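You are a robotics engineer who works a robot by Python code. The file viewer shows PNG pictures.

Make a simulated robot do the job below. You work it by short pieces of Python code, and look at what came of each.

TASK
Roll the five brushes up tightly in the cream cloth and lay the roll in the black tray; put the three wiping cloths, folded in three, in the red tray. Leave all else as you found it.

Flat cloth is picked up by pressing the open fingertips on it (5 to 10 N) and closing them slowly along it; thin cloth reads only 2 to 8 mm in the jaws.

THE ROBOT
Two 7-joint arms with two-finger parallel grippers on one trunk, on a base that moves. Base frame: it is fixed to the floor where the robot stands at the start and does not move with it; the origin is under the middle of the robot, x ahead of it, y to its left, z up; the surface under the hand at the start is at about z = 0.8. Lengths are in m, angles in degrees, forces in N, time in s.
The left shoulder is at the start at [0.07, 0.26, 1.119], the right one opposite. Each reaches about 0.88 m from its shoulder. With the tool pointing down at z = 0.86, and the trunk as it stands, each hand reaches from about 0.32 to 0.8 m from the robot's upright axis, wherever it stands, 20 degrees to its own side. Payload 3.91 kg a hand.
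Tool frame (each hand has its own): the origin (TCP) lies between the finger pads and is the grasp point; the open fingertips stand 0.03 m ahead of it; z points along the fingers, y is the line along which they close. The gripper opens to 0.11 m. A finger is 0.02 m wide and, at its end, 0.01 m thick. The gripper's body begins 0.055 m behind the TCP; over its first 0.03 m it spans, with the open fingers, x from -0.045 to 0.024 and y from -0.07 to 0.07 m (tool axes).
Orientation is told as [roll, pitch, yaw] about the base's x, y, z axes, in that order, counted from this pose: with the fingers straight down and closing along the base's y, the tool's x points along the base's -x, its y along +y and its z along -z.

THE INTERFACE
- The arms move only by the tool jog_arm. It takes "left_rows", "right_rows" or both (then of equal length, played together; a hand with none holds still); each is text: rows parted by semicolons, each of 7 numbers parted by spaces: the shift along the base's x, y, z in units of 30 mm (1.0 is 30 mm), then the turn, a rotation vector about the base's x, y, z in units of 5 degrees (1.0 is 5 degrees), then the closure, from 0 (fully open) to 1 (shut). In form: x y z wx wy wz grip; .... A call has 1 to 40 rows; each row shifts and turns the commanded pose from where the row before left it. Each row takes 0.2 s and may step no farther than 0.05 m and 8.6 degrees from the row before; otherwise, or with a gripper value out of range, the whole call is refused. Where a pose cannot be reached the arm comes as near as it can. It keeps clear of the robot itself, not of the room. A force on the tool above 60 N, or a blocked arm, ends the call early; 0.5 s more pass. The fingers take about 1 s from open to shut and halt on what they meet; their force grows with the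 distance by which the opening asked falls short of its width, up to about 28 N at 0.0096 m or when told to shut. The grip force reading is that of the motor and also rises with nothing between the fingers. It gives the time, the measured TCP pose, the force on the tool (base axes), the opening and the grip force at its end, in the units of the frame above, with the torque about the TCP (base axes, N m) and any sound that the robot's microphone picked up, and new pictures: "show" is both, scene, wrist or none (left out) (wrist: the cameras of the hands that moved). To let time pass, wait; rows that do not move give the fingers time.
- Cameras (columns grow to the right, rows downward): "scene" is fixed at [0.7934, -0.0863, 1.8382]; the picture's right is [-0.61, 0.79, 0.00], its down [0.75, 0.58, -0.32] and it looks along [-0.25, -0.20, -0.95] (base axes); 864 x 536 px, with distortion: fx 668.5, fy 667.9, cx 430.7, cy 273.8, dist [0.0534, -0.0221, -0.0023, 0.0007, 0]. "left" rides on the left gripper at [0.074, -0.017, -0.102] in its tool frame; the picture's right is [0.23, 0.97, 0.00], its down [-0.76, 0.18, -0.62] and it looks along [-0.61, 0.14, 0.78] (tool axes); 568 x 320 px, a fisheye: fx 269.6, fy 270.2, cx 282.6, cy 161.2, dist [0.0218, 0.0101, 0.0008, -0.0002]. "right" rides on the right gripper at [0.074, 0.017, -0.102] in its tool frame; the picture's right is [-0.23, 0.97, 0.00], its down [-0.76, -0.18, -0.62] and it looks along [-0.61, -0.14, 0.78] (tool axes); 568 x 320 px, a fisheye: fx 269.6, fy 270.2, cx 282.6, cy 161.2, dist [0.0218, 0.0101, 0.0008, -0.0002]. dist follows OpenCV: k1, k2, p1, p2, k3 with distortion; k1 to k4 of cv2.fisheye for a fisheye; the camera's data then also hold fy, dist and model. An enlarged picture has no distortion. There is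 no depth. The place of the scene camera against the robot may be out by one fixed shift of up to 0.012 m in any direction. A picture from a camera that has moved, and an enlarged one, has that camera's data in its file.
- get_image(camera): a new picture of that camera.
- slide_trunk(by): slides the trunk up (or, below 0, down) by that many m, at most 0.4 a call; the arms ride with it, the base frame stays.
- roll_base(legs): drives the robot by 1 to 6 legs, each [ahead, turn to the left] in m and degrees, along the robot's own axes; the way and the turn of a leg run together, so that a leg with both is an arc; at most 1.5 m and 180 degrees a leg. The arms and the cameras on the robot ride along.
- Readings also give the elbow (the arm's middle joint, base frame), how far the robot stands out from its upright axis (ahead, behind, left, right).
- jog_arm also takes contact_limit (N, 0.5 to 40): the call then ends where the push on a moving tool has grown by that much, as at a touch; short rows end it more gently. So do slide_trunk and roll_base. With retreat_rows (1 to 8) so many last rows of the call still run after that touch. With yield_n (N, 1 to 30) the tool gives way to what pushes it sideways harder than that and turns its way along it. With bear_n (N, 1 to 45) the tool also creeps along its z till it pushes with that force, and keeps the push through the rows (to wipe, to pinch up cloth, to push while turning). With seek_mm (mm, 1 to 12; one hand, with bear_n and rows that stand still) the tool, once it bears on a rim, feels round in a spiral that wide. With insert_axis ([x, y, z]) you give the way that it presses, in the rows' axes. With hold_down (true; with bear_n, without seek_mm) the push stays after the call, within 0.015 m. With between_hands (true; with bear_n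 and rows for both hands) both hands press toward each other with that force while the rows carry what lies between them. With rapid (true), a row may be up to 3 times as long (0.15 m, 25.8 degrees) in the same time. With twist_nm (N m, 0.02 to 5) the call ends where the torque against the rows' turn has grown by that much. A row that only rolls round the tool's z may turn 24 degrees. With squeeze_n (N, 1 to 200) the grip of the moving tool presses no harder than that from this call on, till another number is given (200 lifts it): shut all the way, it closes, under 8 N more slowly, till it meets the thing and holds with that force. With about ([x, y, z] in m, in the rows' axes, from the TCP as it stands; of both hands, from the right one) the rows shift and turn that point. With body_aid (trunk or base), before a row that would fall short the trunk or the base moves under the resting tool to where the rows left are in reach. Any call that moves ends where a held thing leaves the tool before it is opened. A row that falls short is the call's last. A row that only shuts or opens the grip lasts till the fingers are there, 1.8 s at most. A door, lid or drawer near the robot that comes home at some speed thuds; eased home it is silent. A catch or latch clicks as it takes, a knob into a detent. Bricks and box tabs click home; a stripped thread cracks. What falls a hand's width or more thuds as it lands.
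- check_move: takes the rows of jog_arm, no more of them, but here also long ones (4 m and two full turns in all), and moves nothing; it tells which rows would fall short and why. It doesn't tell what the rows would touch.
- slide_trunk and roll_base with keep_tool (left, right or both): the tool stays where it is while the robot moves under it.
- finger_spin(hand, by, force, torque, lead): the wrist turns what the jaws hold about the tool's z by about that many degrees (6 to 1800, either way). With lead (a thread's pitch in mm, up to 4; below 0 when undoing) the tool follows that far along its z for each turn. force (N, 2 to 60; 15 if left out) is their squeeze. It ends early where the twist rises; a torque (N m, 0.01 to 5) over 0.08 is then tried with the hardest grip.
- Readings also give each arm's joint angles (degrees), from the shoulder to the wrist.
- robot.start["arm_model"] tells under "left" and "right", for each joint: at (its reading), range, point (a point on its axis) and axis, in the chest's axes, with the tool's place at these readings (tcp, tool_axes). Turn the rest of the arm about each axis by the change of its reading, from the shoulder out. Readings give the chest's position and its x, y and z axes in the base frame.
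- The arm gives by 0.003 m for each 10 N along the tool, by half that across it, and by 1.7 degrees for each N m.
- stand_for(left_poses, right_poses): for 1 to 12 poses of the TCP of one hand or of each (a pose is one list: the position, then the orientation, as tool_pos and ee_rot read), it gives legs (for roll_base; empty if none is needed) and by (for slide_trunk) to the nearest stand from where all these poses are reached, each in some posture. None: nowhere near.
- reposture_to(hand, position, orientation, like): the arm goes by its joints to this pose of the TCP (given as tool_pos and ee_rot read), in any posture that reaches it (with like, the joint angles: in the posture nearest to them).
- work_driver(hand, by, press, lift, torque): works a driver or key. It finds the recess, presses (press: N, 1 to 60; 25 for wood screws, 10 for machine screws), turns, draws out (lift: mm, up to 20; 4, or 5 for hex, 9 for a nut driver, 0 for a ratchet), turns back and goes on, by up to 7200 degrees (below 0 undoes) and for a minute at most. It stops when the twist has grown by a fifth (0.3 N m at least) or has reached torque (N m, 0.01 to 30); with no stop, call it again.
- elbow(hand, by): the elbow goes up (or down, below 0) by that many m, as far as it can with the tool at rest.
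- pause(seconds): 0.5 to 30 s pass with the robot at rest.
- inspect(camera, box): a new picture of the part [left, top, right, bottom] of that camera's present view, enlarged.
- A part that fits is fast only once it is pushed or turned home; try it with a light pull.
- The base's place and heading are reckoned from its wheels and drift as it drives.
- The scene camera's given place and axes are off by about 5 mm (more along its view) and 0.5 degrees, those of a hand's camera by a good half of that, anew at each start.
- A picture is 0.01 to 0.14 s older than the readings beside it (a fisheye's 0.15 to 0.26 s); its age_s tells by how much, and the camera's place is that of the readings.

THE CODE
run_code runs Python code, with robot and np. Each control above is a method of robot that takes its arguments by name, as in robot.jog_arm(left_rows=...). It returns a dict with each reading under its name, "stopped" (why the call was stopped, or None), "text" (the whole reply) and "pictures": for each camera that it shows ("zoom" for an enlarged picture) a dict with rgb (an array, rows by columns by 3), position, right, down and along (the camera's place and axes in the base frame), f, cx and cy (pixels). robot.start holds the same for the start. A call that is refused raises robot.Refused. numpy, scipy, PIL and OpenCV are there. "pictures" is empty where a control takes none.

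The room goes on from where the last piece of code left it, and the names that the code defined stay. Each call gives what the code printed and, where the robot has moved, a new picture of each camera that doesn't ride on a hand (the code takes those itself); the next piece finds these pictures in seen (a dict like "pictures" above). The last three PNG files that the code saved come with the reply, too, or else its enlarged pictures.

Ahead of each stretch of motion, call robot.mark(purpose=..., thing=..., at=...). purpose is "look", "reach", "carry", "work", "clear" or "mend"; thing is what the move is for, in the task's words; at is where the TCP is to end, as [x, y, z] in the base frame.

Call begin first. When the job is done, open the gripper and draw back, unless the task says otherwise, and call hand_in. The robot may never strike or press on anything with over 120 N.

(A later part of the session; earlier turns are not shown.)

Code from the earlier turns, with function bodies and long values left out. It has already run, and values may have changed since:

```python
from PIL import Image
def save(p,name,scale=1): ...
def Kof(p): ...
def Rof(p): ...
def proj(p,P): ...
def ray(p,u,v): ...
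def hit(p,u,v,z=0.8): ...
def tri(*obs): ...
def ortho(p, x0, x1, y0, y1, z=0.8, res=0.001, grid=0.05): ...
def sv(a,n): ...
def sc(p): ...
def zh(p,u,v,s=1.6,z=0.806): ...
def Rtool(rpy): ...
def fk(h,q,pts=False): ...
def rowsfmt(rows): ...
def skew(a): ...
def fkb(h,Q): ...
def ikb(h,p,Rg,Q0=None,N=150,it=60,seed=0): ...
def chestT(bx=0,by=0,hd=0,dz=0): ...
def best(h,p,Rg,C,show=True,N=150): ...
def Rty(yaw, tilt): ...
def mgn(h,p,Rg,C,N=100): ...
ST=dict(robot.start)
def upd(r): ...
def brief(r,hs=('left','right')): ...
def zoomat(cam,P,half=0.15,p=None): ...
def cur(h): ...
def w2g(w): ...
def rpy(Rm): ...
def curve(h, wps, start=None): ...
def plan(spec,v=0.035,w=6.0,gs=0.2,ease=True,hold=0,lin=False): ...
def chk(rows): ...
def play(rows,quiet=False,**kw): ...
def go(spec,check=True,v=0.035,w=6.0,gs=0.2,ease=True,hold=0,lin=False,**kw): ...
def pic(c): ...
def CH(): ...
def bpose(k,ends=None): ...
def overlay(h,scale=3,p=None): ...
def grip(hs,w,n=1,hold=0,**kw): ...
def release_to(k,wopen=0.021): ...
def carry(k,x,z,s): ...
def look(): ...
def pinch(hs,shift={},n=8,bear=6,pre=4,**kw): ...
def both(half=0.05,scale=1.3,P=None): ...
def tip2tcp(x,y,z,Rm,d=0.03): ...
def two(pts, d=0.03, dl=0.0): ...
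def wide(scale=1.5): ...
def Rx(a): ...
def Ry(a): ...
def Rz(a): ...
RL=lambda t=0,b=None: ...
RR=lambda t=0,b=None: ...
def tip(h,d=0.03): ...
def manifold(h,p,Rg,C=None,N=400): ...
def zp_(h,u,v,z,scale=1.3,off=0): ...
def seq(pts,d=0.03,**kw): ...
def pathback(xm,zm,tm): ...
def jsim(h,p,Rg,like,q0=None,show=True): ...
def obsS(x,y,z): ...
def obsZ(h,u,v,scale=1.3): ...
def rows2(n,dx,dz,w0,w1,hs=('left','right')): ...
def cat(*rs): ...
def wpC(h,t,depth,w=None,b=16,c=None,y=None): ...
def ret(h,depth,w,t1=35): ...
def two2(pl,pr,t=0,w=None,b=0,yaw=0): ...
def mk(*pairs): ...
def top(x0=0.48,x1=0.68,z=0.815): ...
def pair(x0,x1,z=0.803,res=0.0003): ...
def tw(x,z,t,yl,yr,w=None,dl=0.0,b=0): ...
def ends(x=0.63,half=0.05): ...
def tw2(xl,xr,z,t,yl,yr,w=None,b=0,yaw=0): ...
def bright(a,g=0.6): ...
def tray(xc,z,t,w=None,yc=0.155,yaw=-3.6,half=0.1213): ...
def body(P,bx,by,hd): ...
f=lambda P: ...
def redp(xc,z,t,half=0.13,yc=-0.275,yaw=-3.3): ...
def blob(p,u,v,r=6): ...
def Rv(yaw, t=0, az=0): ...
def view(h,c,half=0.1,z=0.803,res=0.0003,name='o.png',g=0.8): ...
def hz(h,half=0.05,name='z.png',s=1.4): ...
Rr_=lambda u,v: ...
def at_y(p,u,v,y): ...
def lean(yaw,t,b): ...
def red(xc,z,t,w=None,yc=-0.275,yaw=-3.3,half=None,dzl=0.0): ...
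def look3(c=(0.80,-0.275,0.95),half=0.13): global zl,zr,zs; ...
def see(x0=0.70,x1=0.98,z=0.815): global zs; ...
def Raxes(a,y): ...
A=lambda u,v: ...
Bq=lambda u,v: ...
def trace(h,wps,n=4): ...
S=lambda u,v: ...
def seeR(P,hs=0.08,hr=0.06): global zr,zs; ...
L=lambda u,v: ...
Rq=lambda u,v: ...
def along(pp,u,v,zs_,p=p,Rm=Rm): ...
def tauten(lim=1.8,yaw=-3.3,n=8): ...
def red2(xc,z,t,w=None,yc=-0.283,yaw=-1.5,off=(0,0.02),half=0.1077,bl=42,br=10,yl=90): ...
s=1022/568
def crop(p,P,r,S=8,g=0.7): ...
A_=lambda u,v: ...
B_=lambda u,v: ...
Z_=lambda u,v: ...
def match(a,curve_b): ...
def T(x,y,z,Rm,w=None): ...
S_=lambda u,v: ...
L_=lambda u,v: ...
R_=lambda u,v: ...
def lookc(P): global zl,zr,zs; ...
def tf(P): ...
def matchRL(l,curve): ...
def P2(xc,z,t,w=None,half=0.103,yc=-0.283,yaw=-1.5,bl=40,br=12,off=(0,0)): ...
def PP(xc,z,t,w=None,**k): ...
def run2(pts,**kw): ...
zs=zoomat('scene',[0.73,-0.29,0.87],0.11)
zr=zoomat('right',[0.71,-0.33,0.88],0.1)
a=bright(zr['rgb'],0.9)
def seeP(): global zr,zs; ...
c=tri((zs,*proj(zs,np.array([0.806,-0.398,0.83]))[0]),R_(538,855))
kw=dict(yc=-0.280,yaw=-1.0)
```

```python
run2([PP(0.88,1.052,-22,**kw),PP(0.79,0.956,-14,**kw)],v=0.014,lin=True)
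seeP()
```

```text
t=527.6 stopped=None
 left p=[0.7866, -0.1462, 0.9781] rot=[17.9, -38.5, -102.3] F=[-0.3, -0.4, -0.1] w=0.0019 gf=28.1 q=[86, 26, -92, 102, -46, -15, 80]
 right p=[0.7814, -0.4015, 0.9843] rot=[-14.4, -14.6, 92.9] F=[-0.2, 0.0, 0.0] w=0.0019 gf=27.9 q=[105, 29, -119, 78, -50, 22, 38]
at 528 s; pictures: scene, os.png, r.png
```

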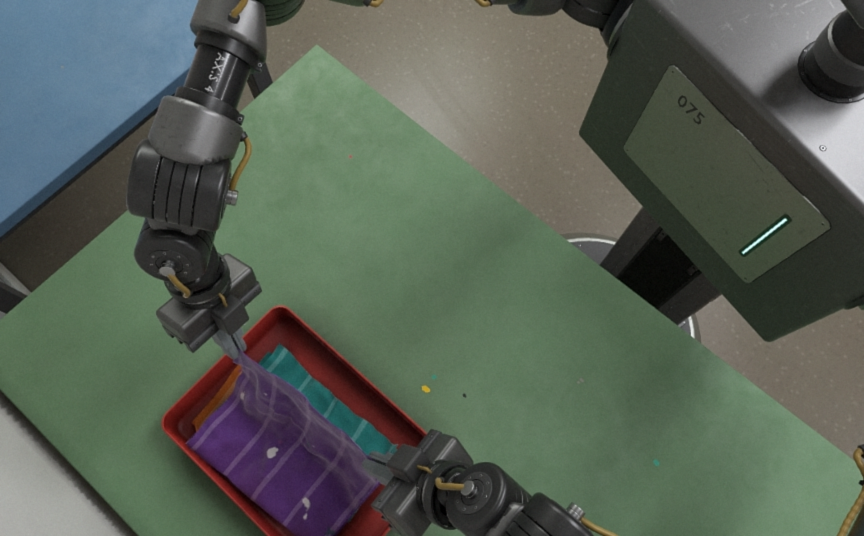

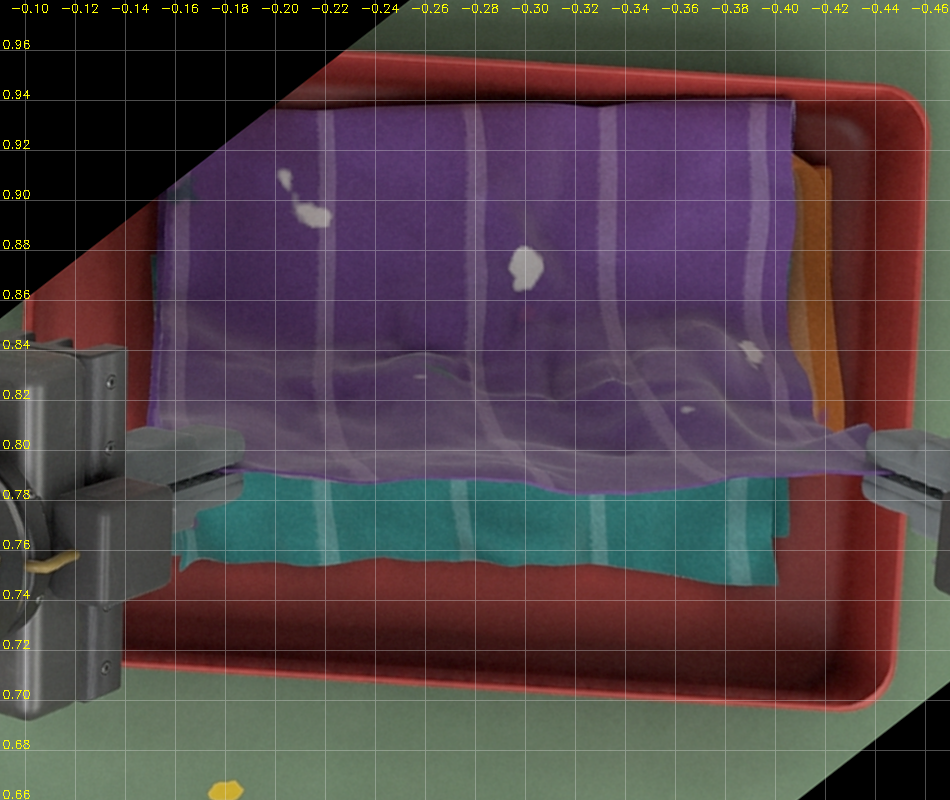

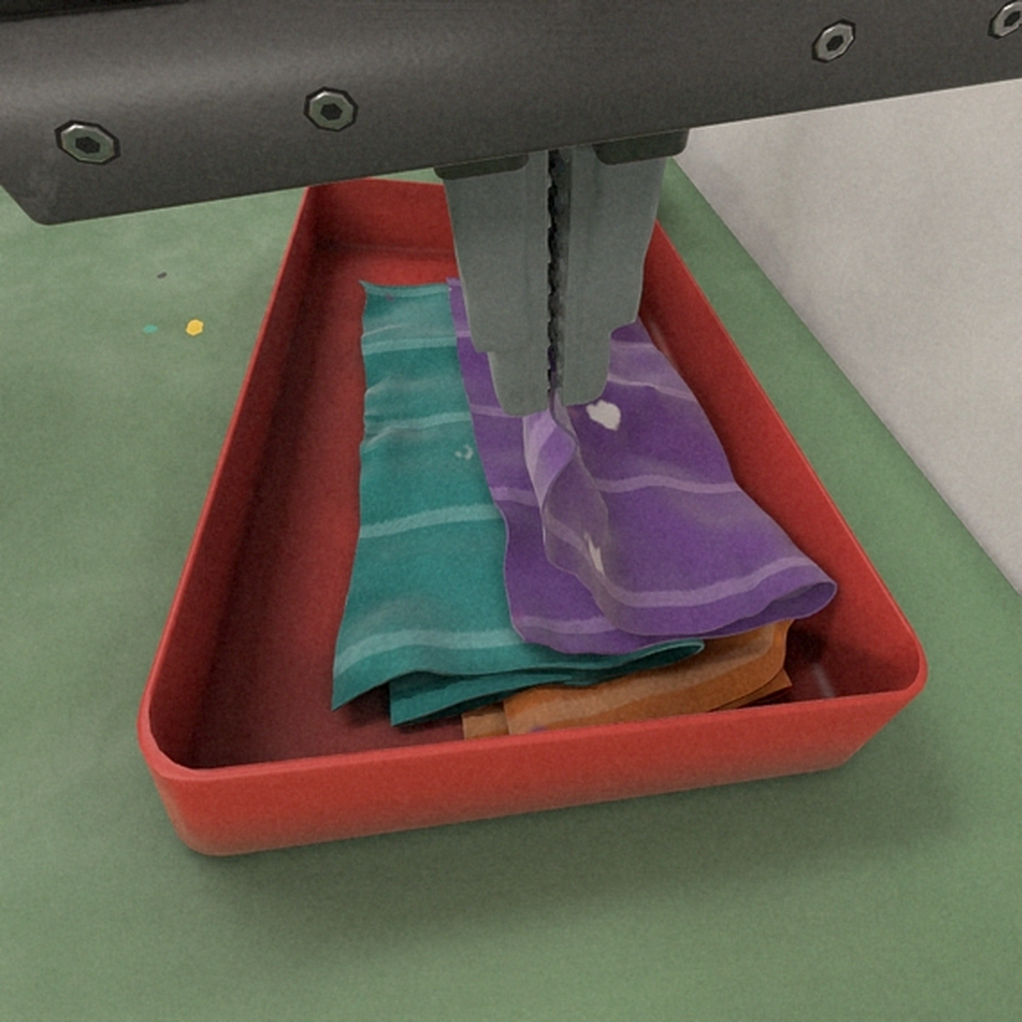

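```python
run2([PP(0.762,0.957,-12,**kw)],v=0.008,lin=True)
seeP()
```

```text
t=529.0 stopped=None
 left p=[0.7598, -0.1467, 0.9802] rot=[15.5, -39.0, -100.9] F=[-0.3, -0.3, -0.2] w=0.0019 gf=27.8 q=[85, 26, -91, 107, -48, -17, 84]
 right p=[0.7536, -0.4027, 0.9849] rot=[-12.8, -14.6, 92.3] F=[0.0, 0.3, -0.2] w=0.0019 gf=28.5 q=[107, 32, -120, 85, -51, 20, 40]
at 529 s; pictures: scene, os.png, r.png
```

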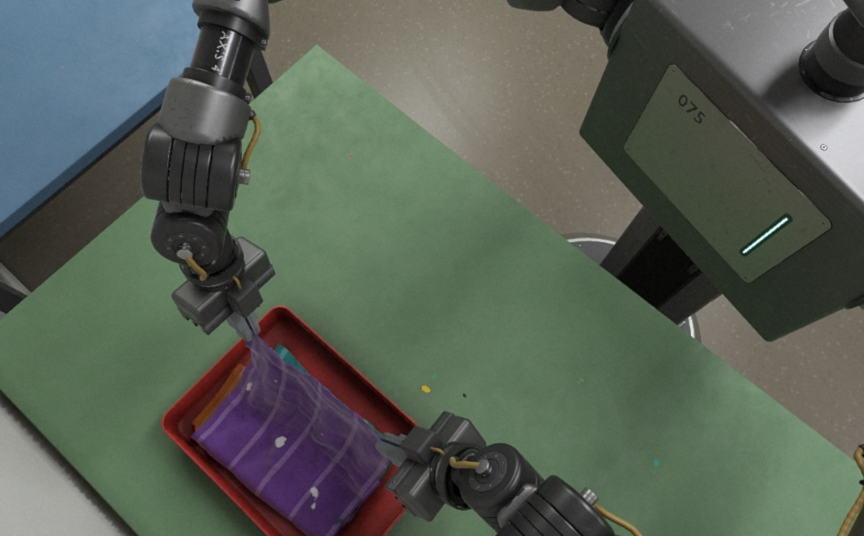

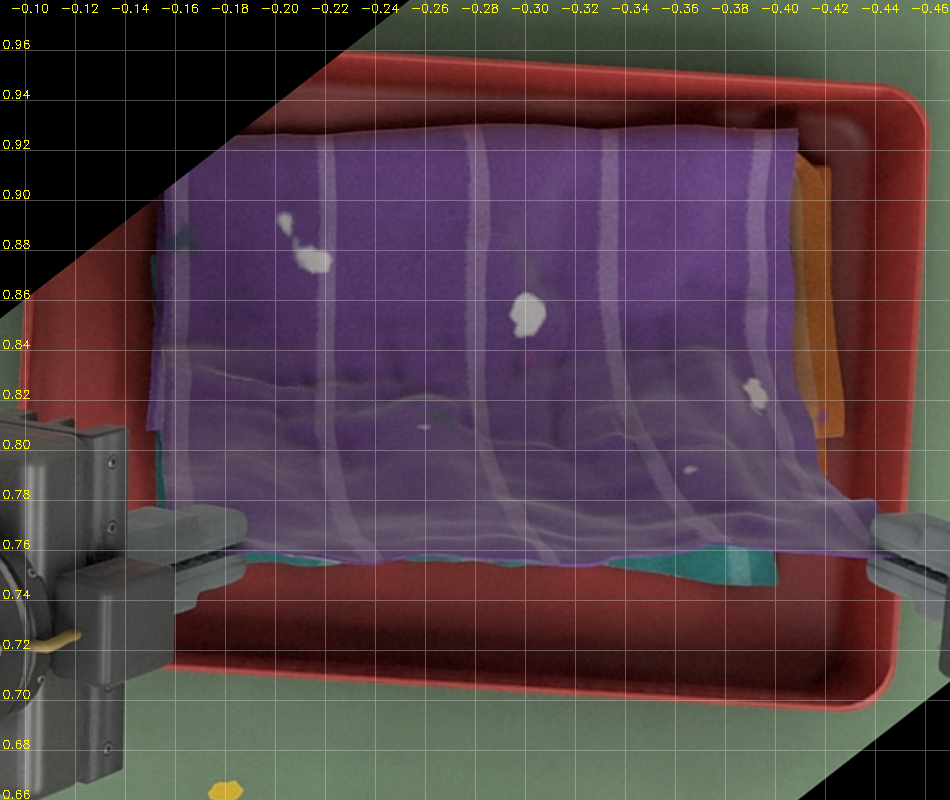

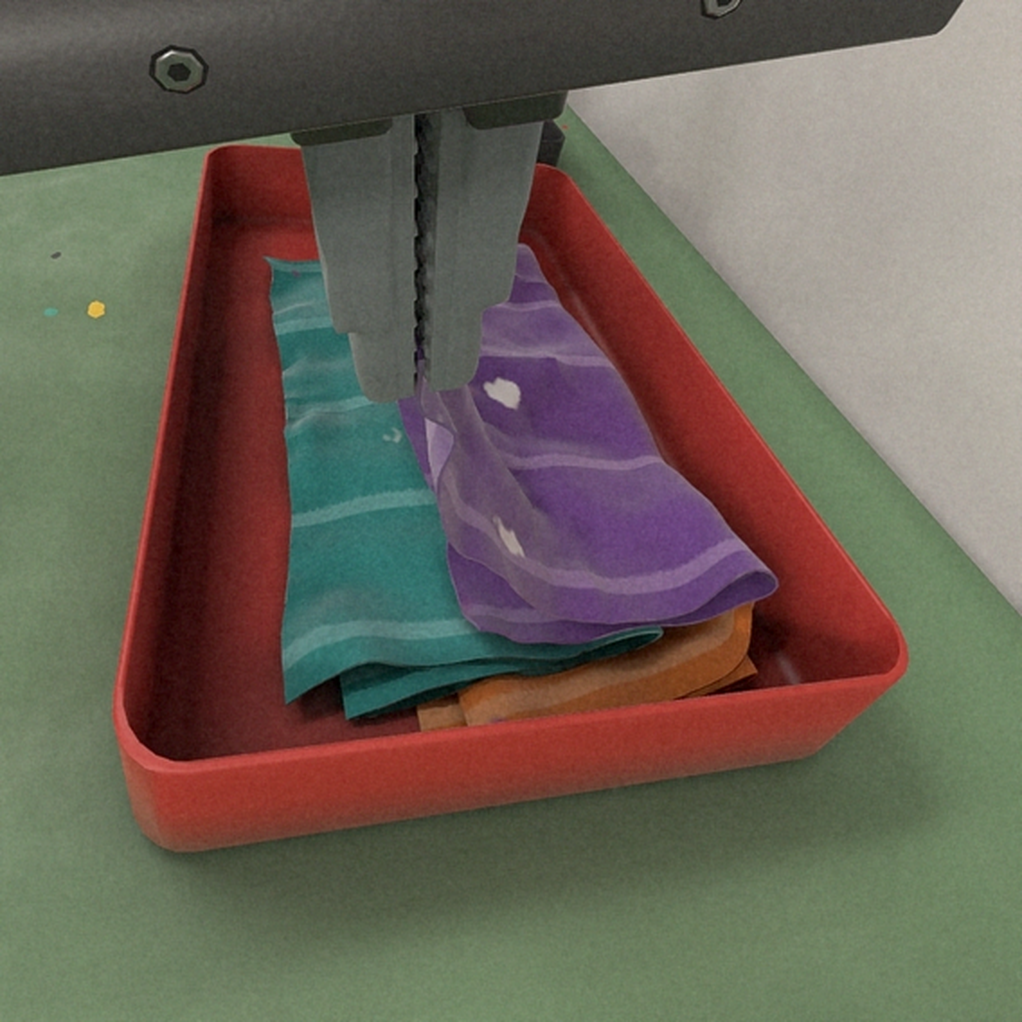

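```python
run2([PP(0.80,0.945,-13,**kw),PP(0.868,0.893,-18,br=13,**kw),PP(0.903,0.864,-22,br=12,**kw)],v=0.012,lin=True)
seeP();wide(1.5)
```

```text
t=532.9 stopped=None
 left p=[0.8965, -0.1453, 0.8848] rot=[27.7, -36.5, -108.6] F=[-0.6, -0.4, 0.0] w=0.0019 gf=28.6 q=[77, 22, -96, 75, -31, -8, 53]
 right p=[0.89, -0.4009, 0.8911] rot=[-22.1, -10.9, 93.6] F=[-0.1, 0.1, -0.1] w=0.0019 gf=28.3 q=[90, 11, -124, 42, -38, 26, 29]
at 533 s; pictures: scene, os.png, r.png, wide.png
```

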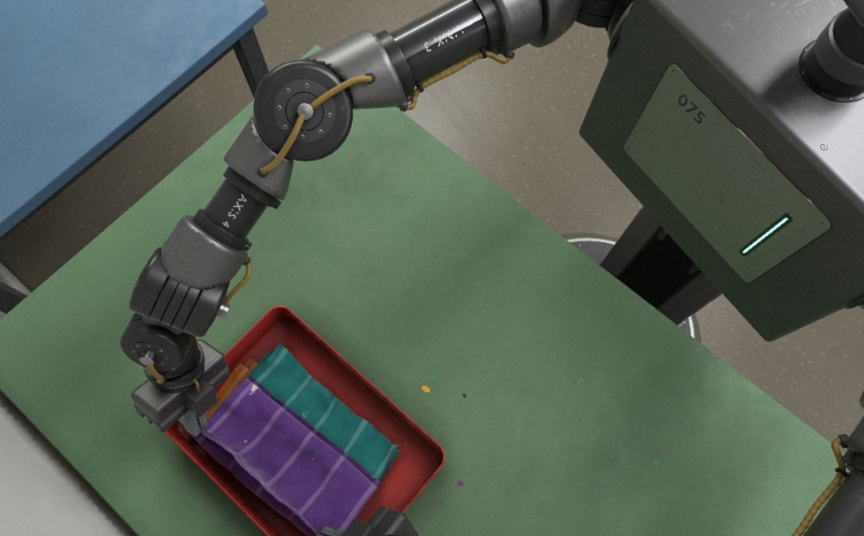

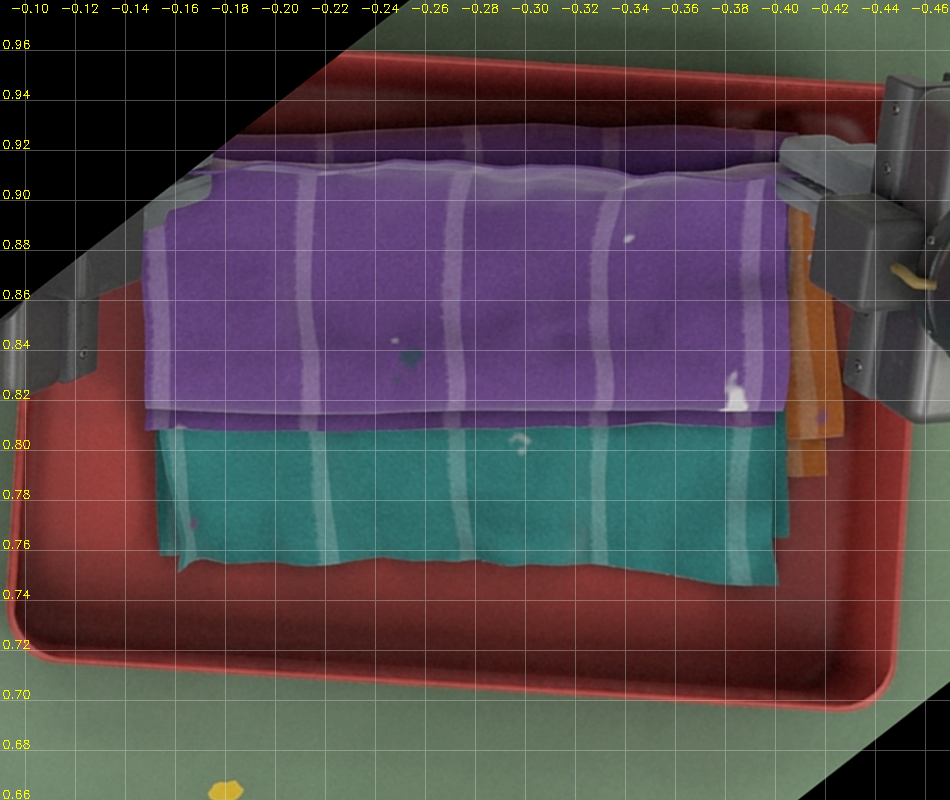

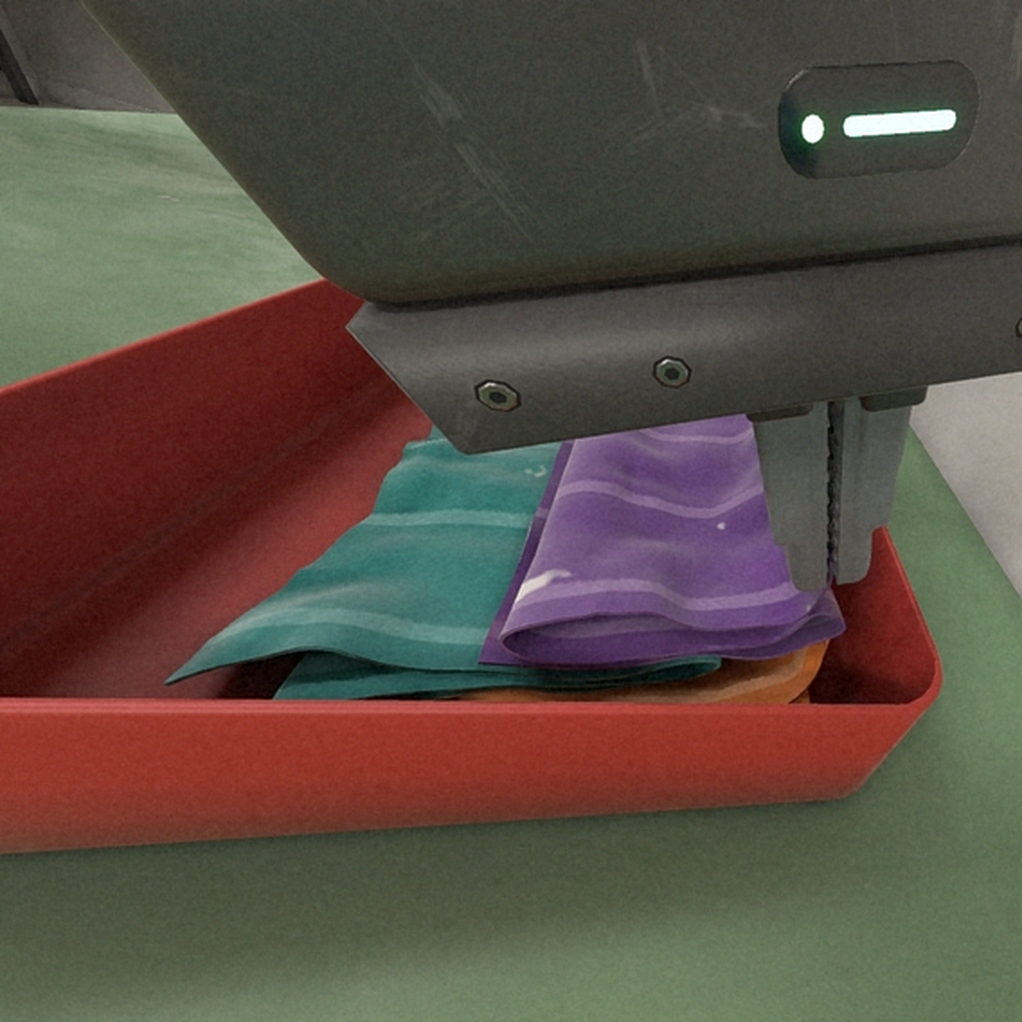

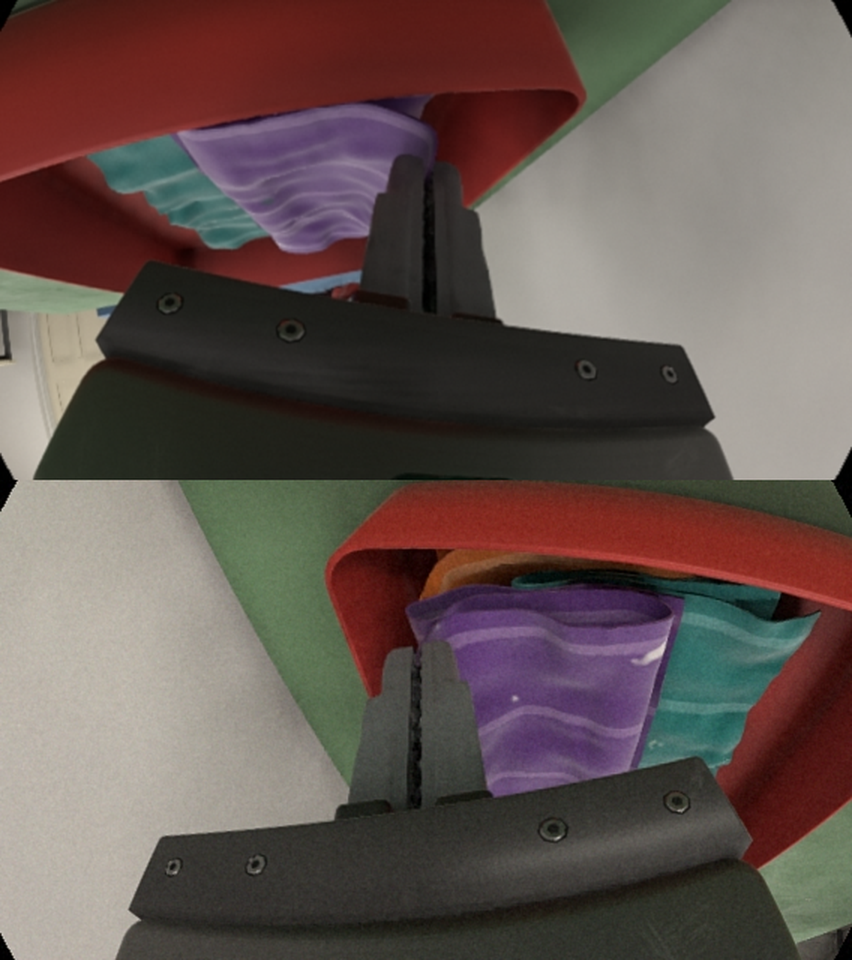

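```python
robot.mark(purpose='clear',thing='purple wiping cloth',at=[0.89,-0.14,0.93])
run2([PP(0.913,0.864,-22,0.028,br=12,**kw)],v=0.003,gs=0.06,lin=True,hold=2)
seeP();wide(1.5)
```

```text
t=535.2 stopped=None
 left p=[0.9065, -0.1464, 0.8849] rot=[27.6, -36.5, -108.0] F=[-0.6, -0.3, -0.1] w=0.0264 gf=0.0 q=[77, 22, -96, 73, -31, -7, 53]
 right p=[0.9005, -0.4014, 0.8912] rot=[-22.3, -11.2, 93.4] F=[0.1, 0.1, -0.4] w=0.0285 gf=0.1 q=[89, 8, -126, 35, -38, 30, 29]
at 535 s; pictures: scene, os.png, r.png, wide.png
```

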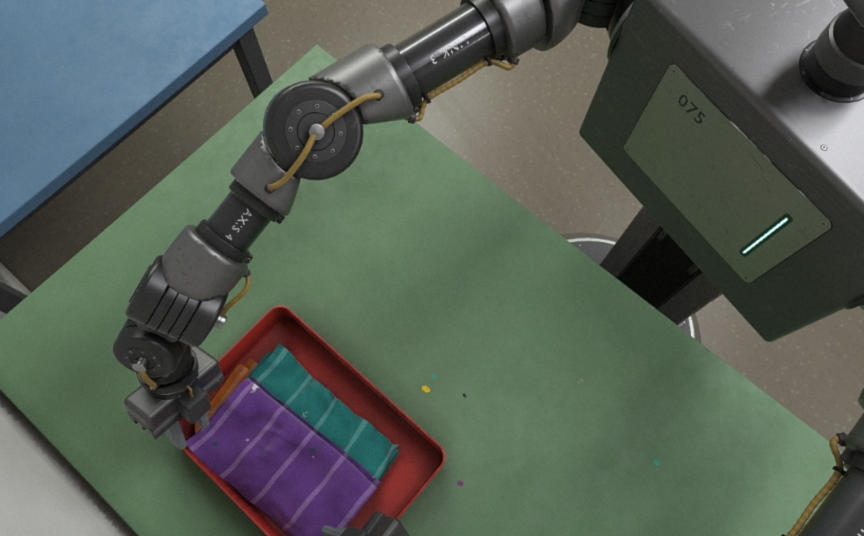

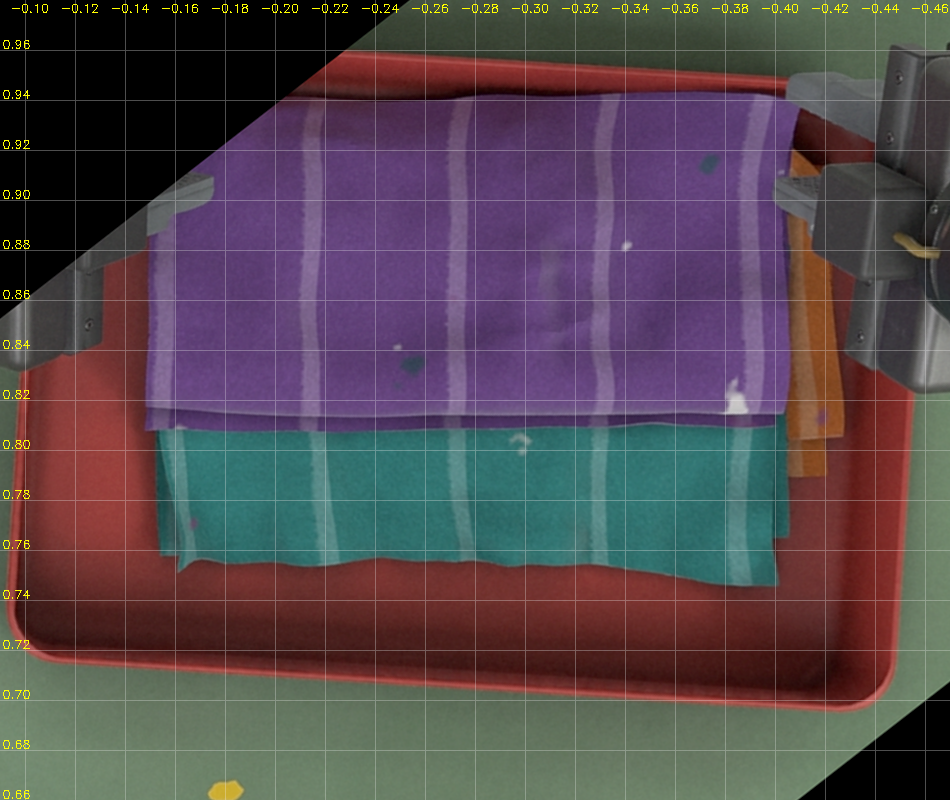

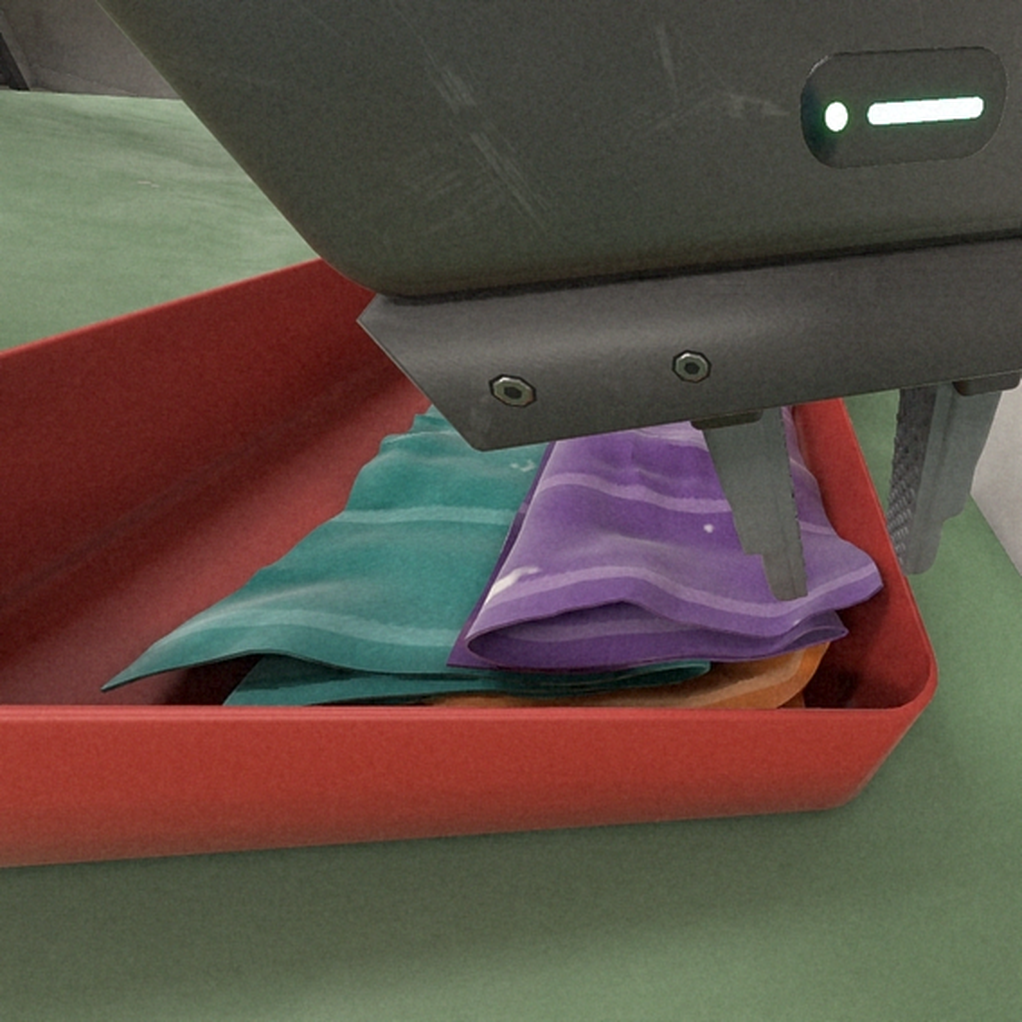

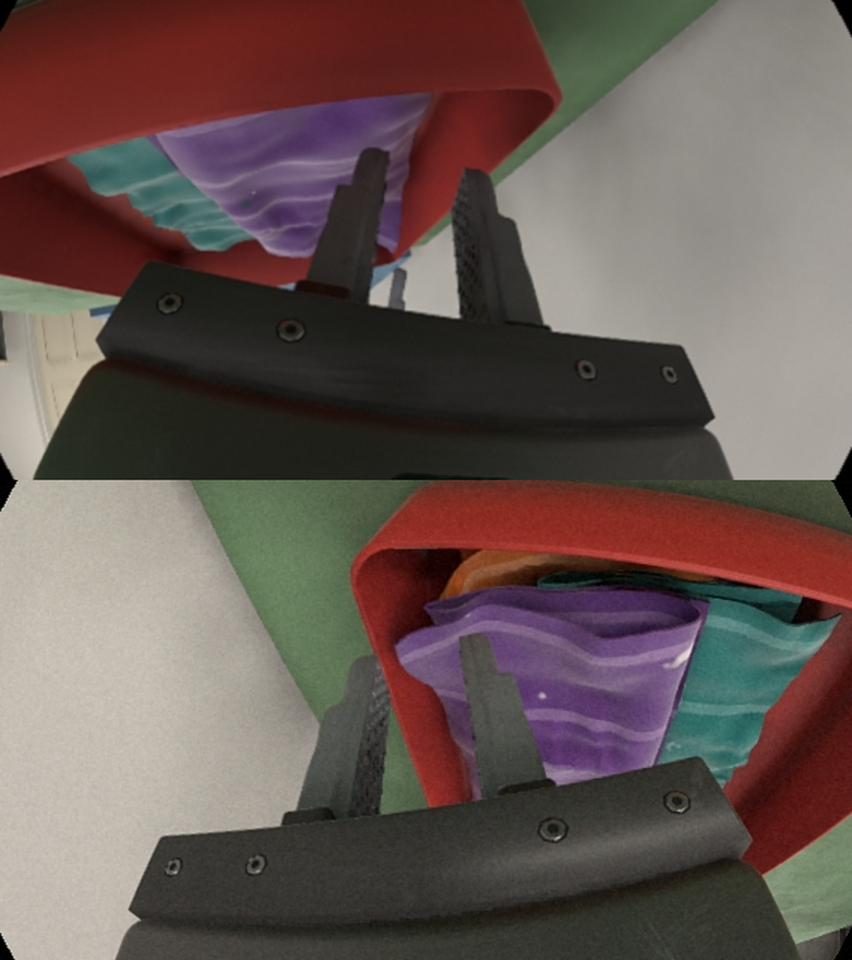

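```python
pl_,Rl_=cur('left');pr_,Rr_=cur('right')
wl=[(pl_+[-0.008,0.01,0.055],Rl_,0.04),([0.80,0.06,0.99],Rv(268,28,115),0.08),([0.72,0.27,1.0],Rv(270,22,115),0.11)]
wr=[(pr_+[-0.012,-0.004,0.055],Rr_,0.04),([0.79,-0.43,0.995],lean(90,-14,15),0.08),([0.68,-0.46,1.01],lean(90,-8,15),0.11)]
trace('left',wl);trace('right',wr)
robot.mark(purpose='clear',thing='purple wiping cloth',at=[0.72,0.27,1.0])
go({'left':wl,'right':wr},v=0.03)
zs=zoomat('scene',[0.83,-0.28,0.84],0.14)
sv(bright(ortho(zs,0.68,0.98,-0.47,-0.09,z=0.83,res=0.0004,grid=0.02),0.85),'os.png');wide(1.5)
zl=zoomat('left',[0.935,0.15,0.83],0.16);a=bright(zl['rgb'],0.9);Image.fromarray(a).resize((1022,1022),Image.LANCZOS).save('l.png')
```

```text
[ 0.9  -0.14  0.94] [ 82.  25. -94.  81. -37.  -9.  58.]
   [0.8  0.06 0.99] [ 93.  49. -93. 116. -62.  -8.  81.]
   [0.72 0.27 1.  ] [ 99.  82. -93. 132. -71.   4.  68.]
   [ 0.89 -0.41  0.95] [  96.   14. -122.   47.  -42.   27.   30.]
   [ 0.79 -0.43  1.  ] [ 105.   29. -120.   72.  -52.   26.   32.]
   [ 0.68 -0.46  1.01] [ 112.   43. -120.   92.  -59.   24.   35.]
t=539.6 stopped=None
 left p=[0.7203, 0.2701, 1.0005] rot=[9.7, -20.2, -91.9] F=[0.0, -0.4, -0.2] w=0.1085 gf=0.1 q=[99, 82, -93, 132, -71, 4, 68]
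 right p=[0.6799, -0.4602, 1.0101] rot=[-8.7, -15.0, 91.8] F=[0.0, 0.1, 0.1] w=0.1085 gf=0.1 q=[112, 43, -122, 93, -57, 24, 36]
at 540 s; pictures: scene, os.png, wide.png, l.png
```

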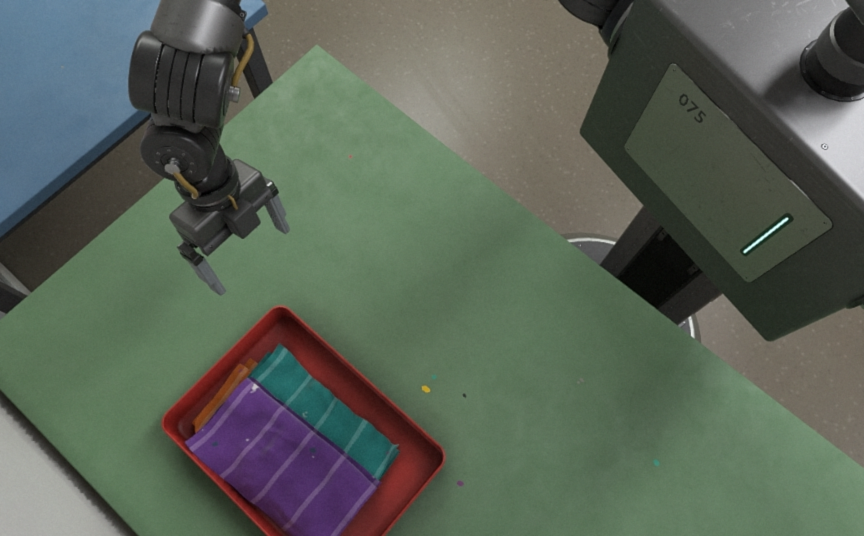

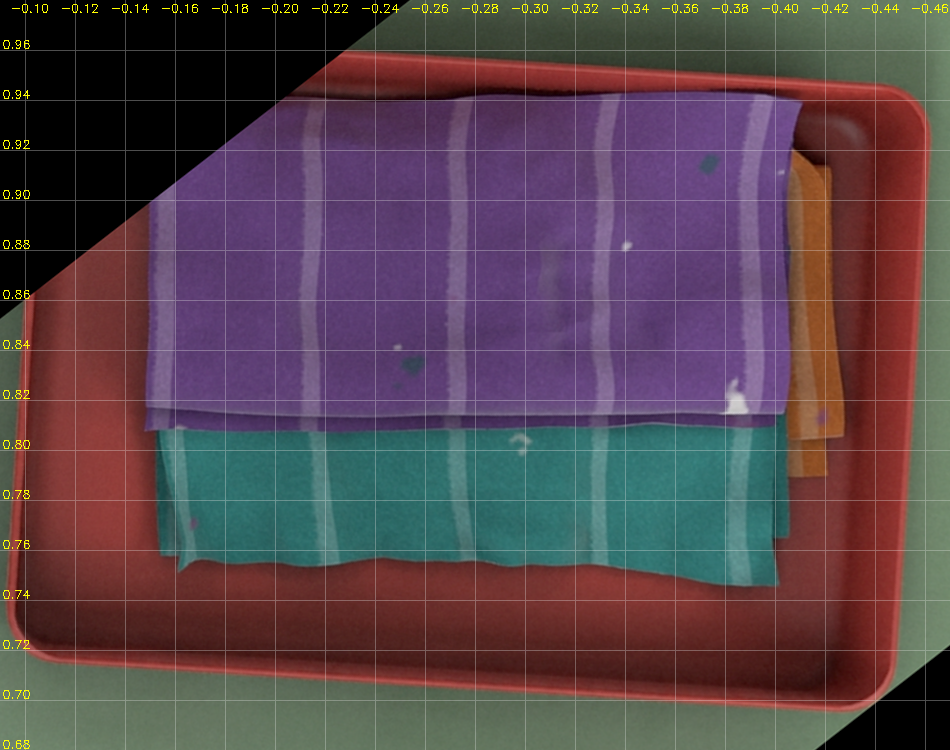

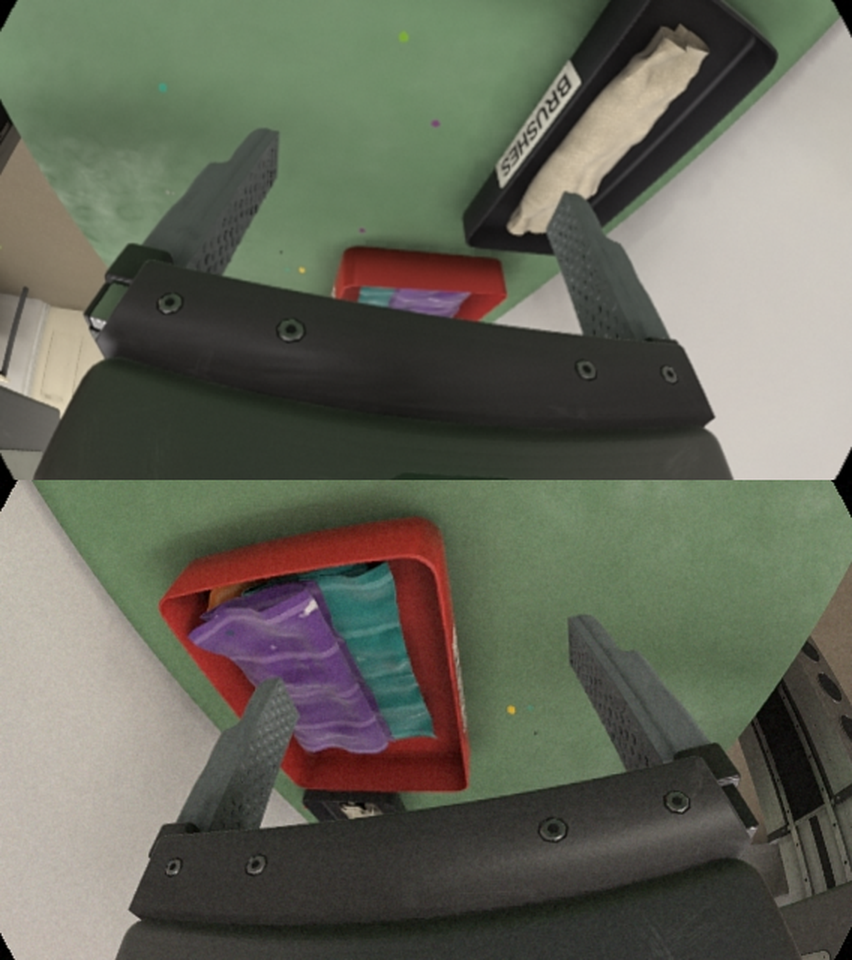

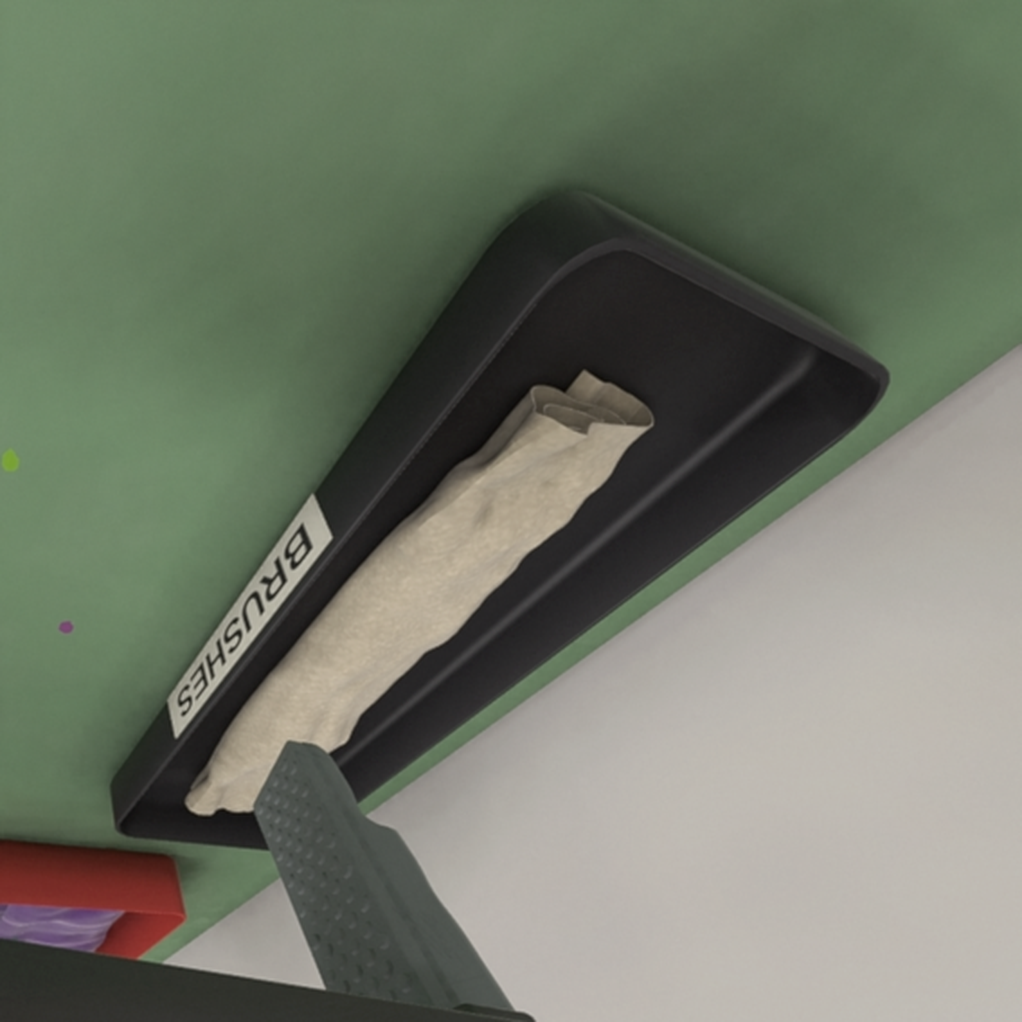

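```python
zr=zoomat('right',[0.88,-0.36,0.84],0.09);a=bright(zr['rgb'],0.85);Image.fromarray(a[::-1,::-1]).resize((1022,1022),Image.LANCZOS).save('r.png')
for z in (0.83,0.84,0.85,0.86):
    u=proj(zs,np.array([0.9385,-0.410,0.83]))[0];P=hit(zs,*u,z);print(z,P.round(3),((567-proj(zr,P))*s).round())
a0=robot.start['pictures']['scene']['rgb'];a1=pic('scene')['rgb']
Image.fromarray(np.vstack([a0,a1]).astype(np.uint8)).save('cmp.png')
```

```text
0.83 [ 0.938 -0.41   0.83 ] [[708. 519.]]
0.84 [ 0.937 -0.407  0.84 ] [[711. 484.]]
0.85 [ 0.935 -0.403  0.85 ] [[715. 449.]]
0.86 [ 0.934 -0.4    0.86 ] [[719. 412.]]
at 540 s; pictures: r.png, cmp.png
```

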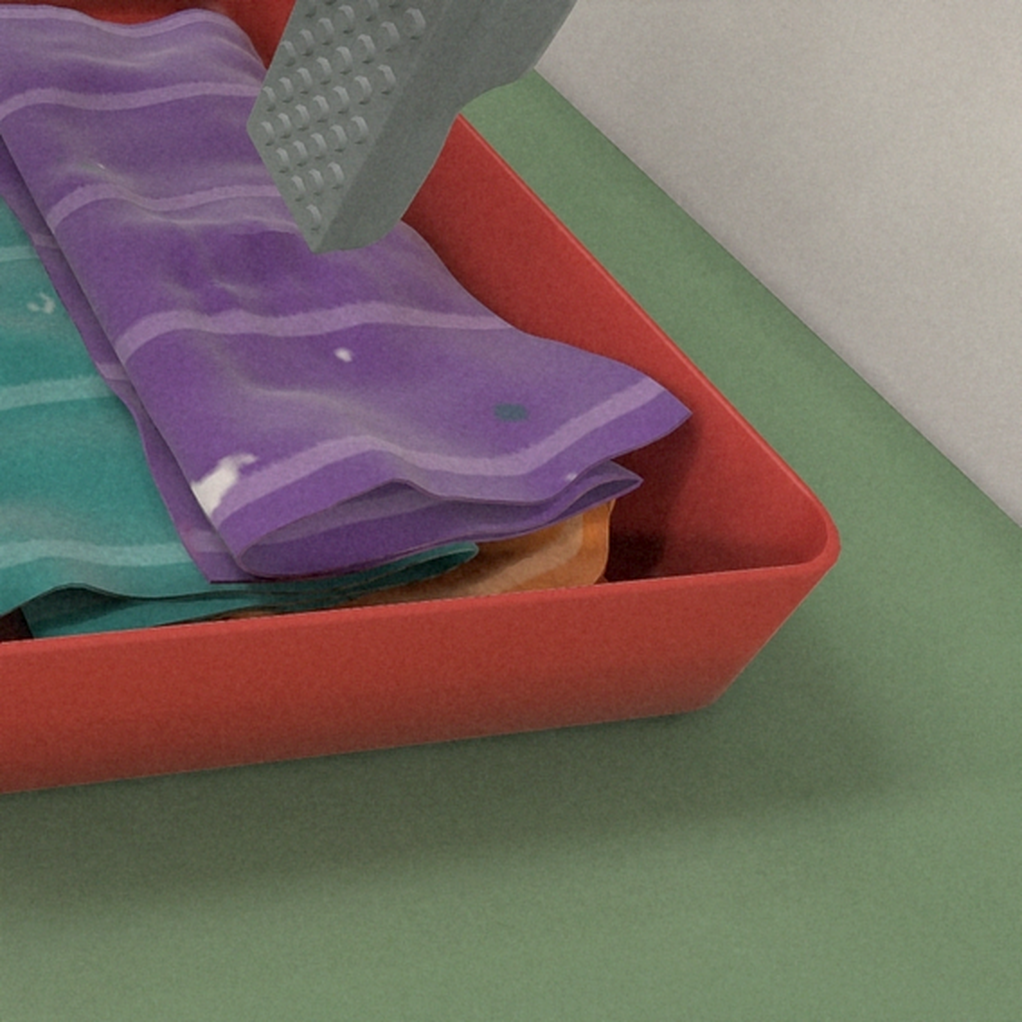

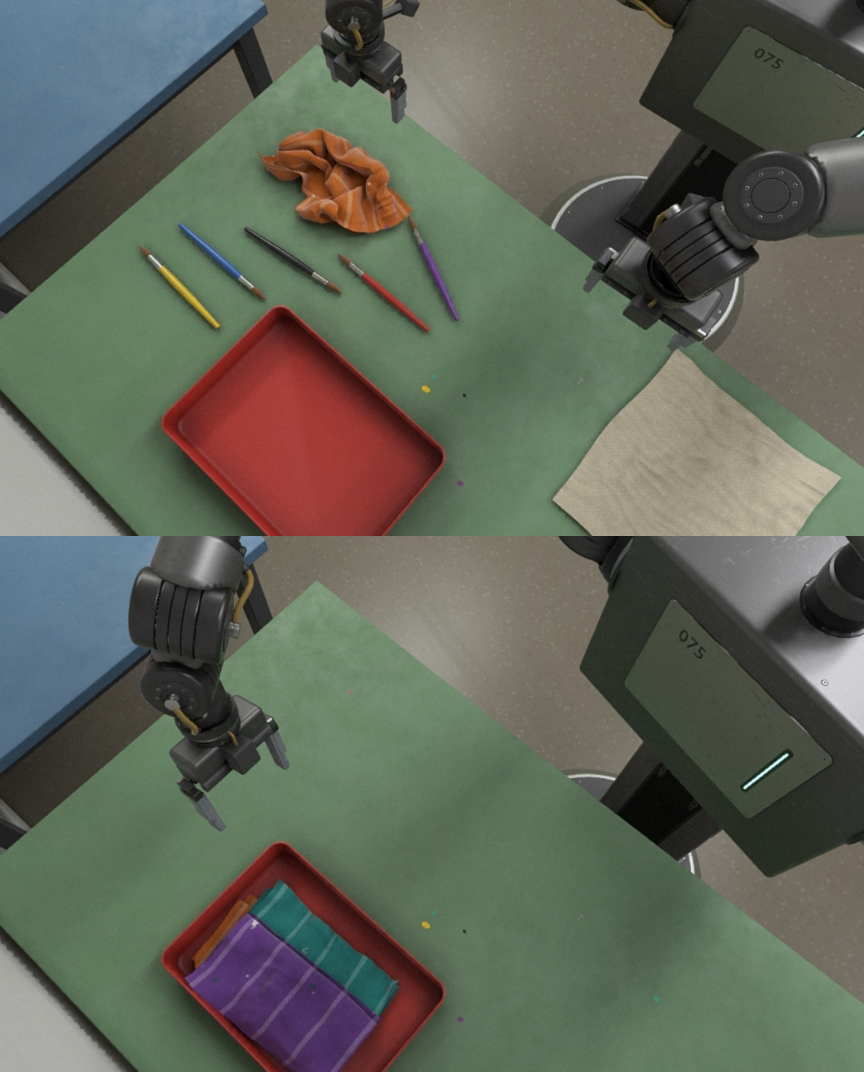

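Request:
hand_in()

```text
Handed in.
```

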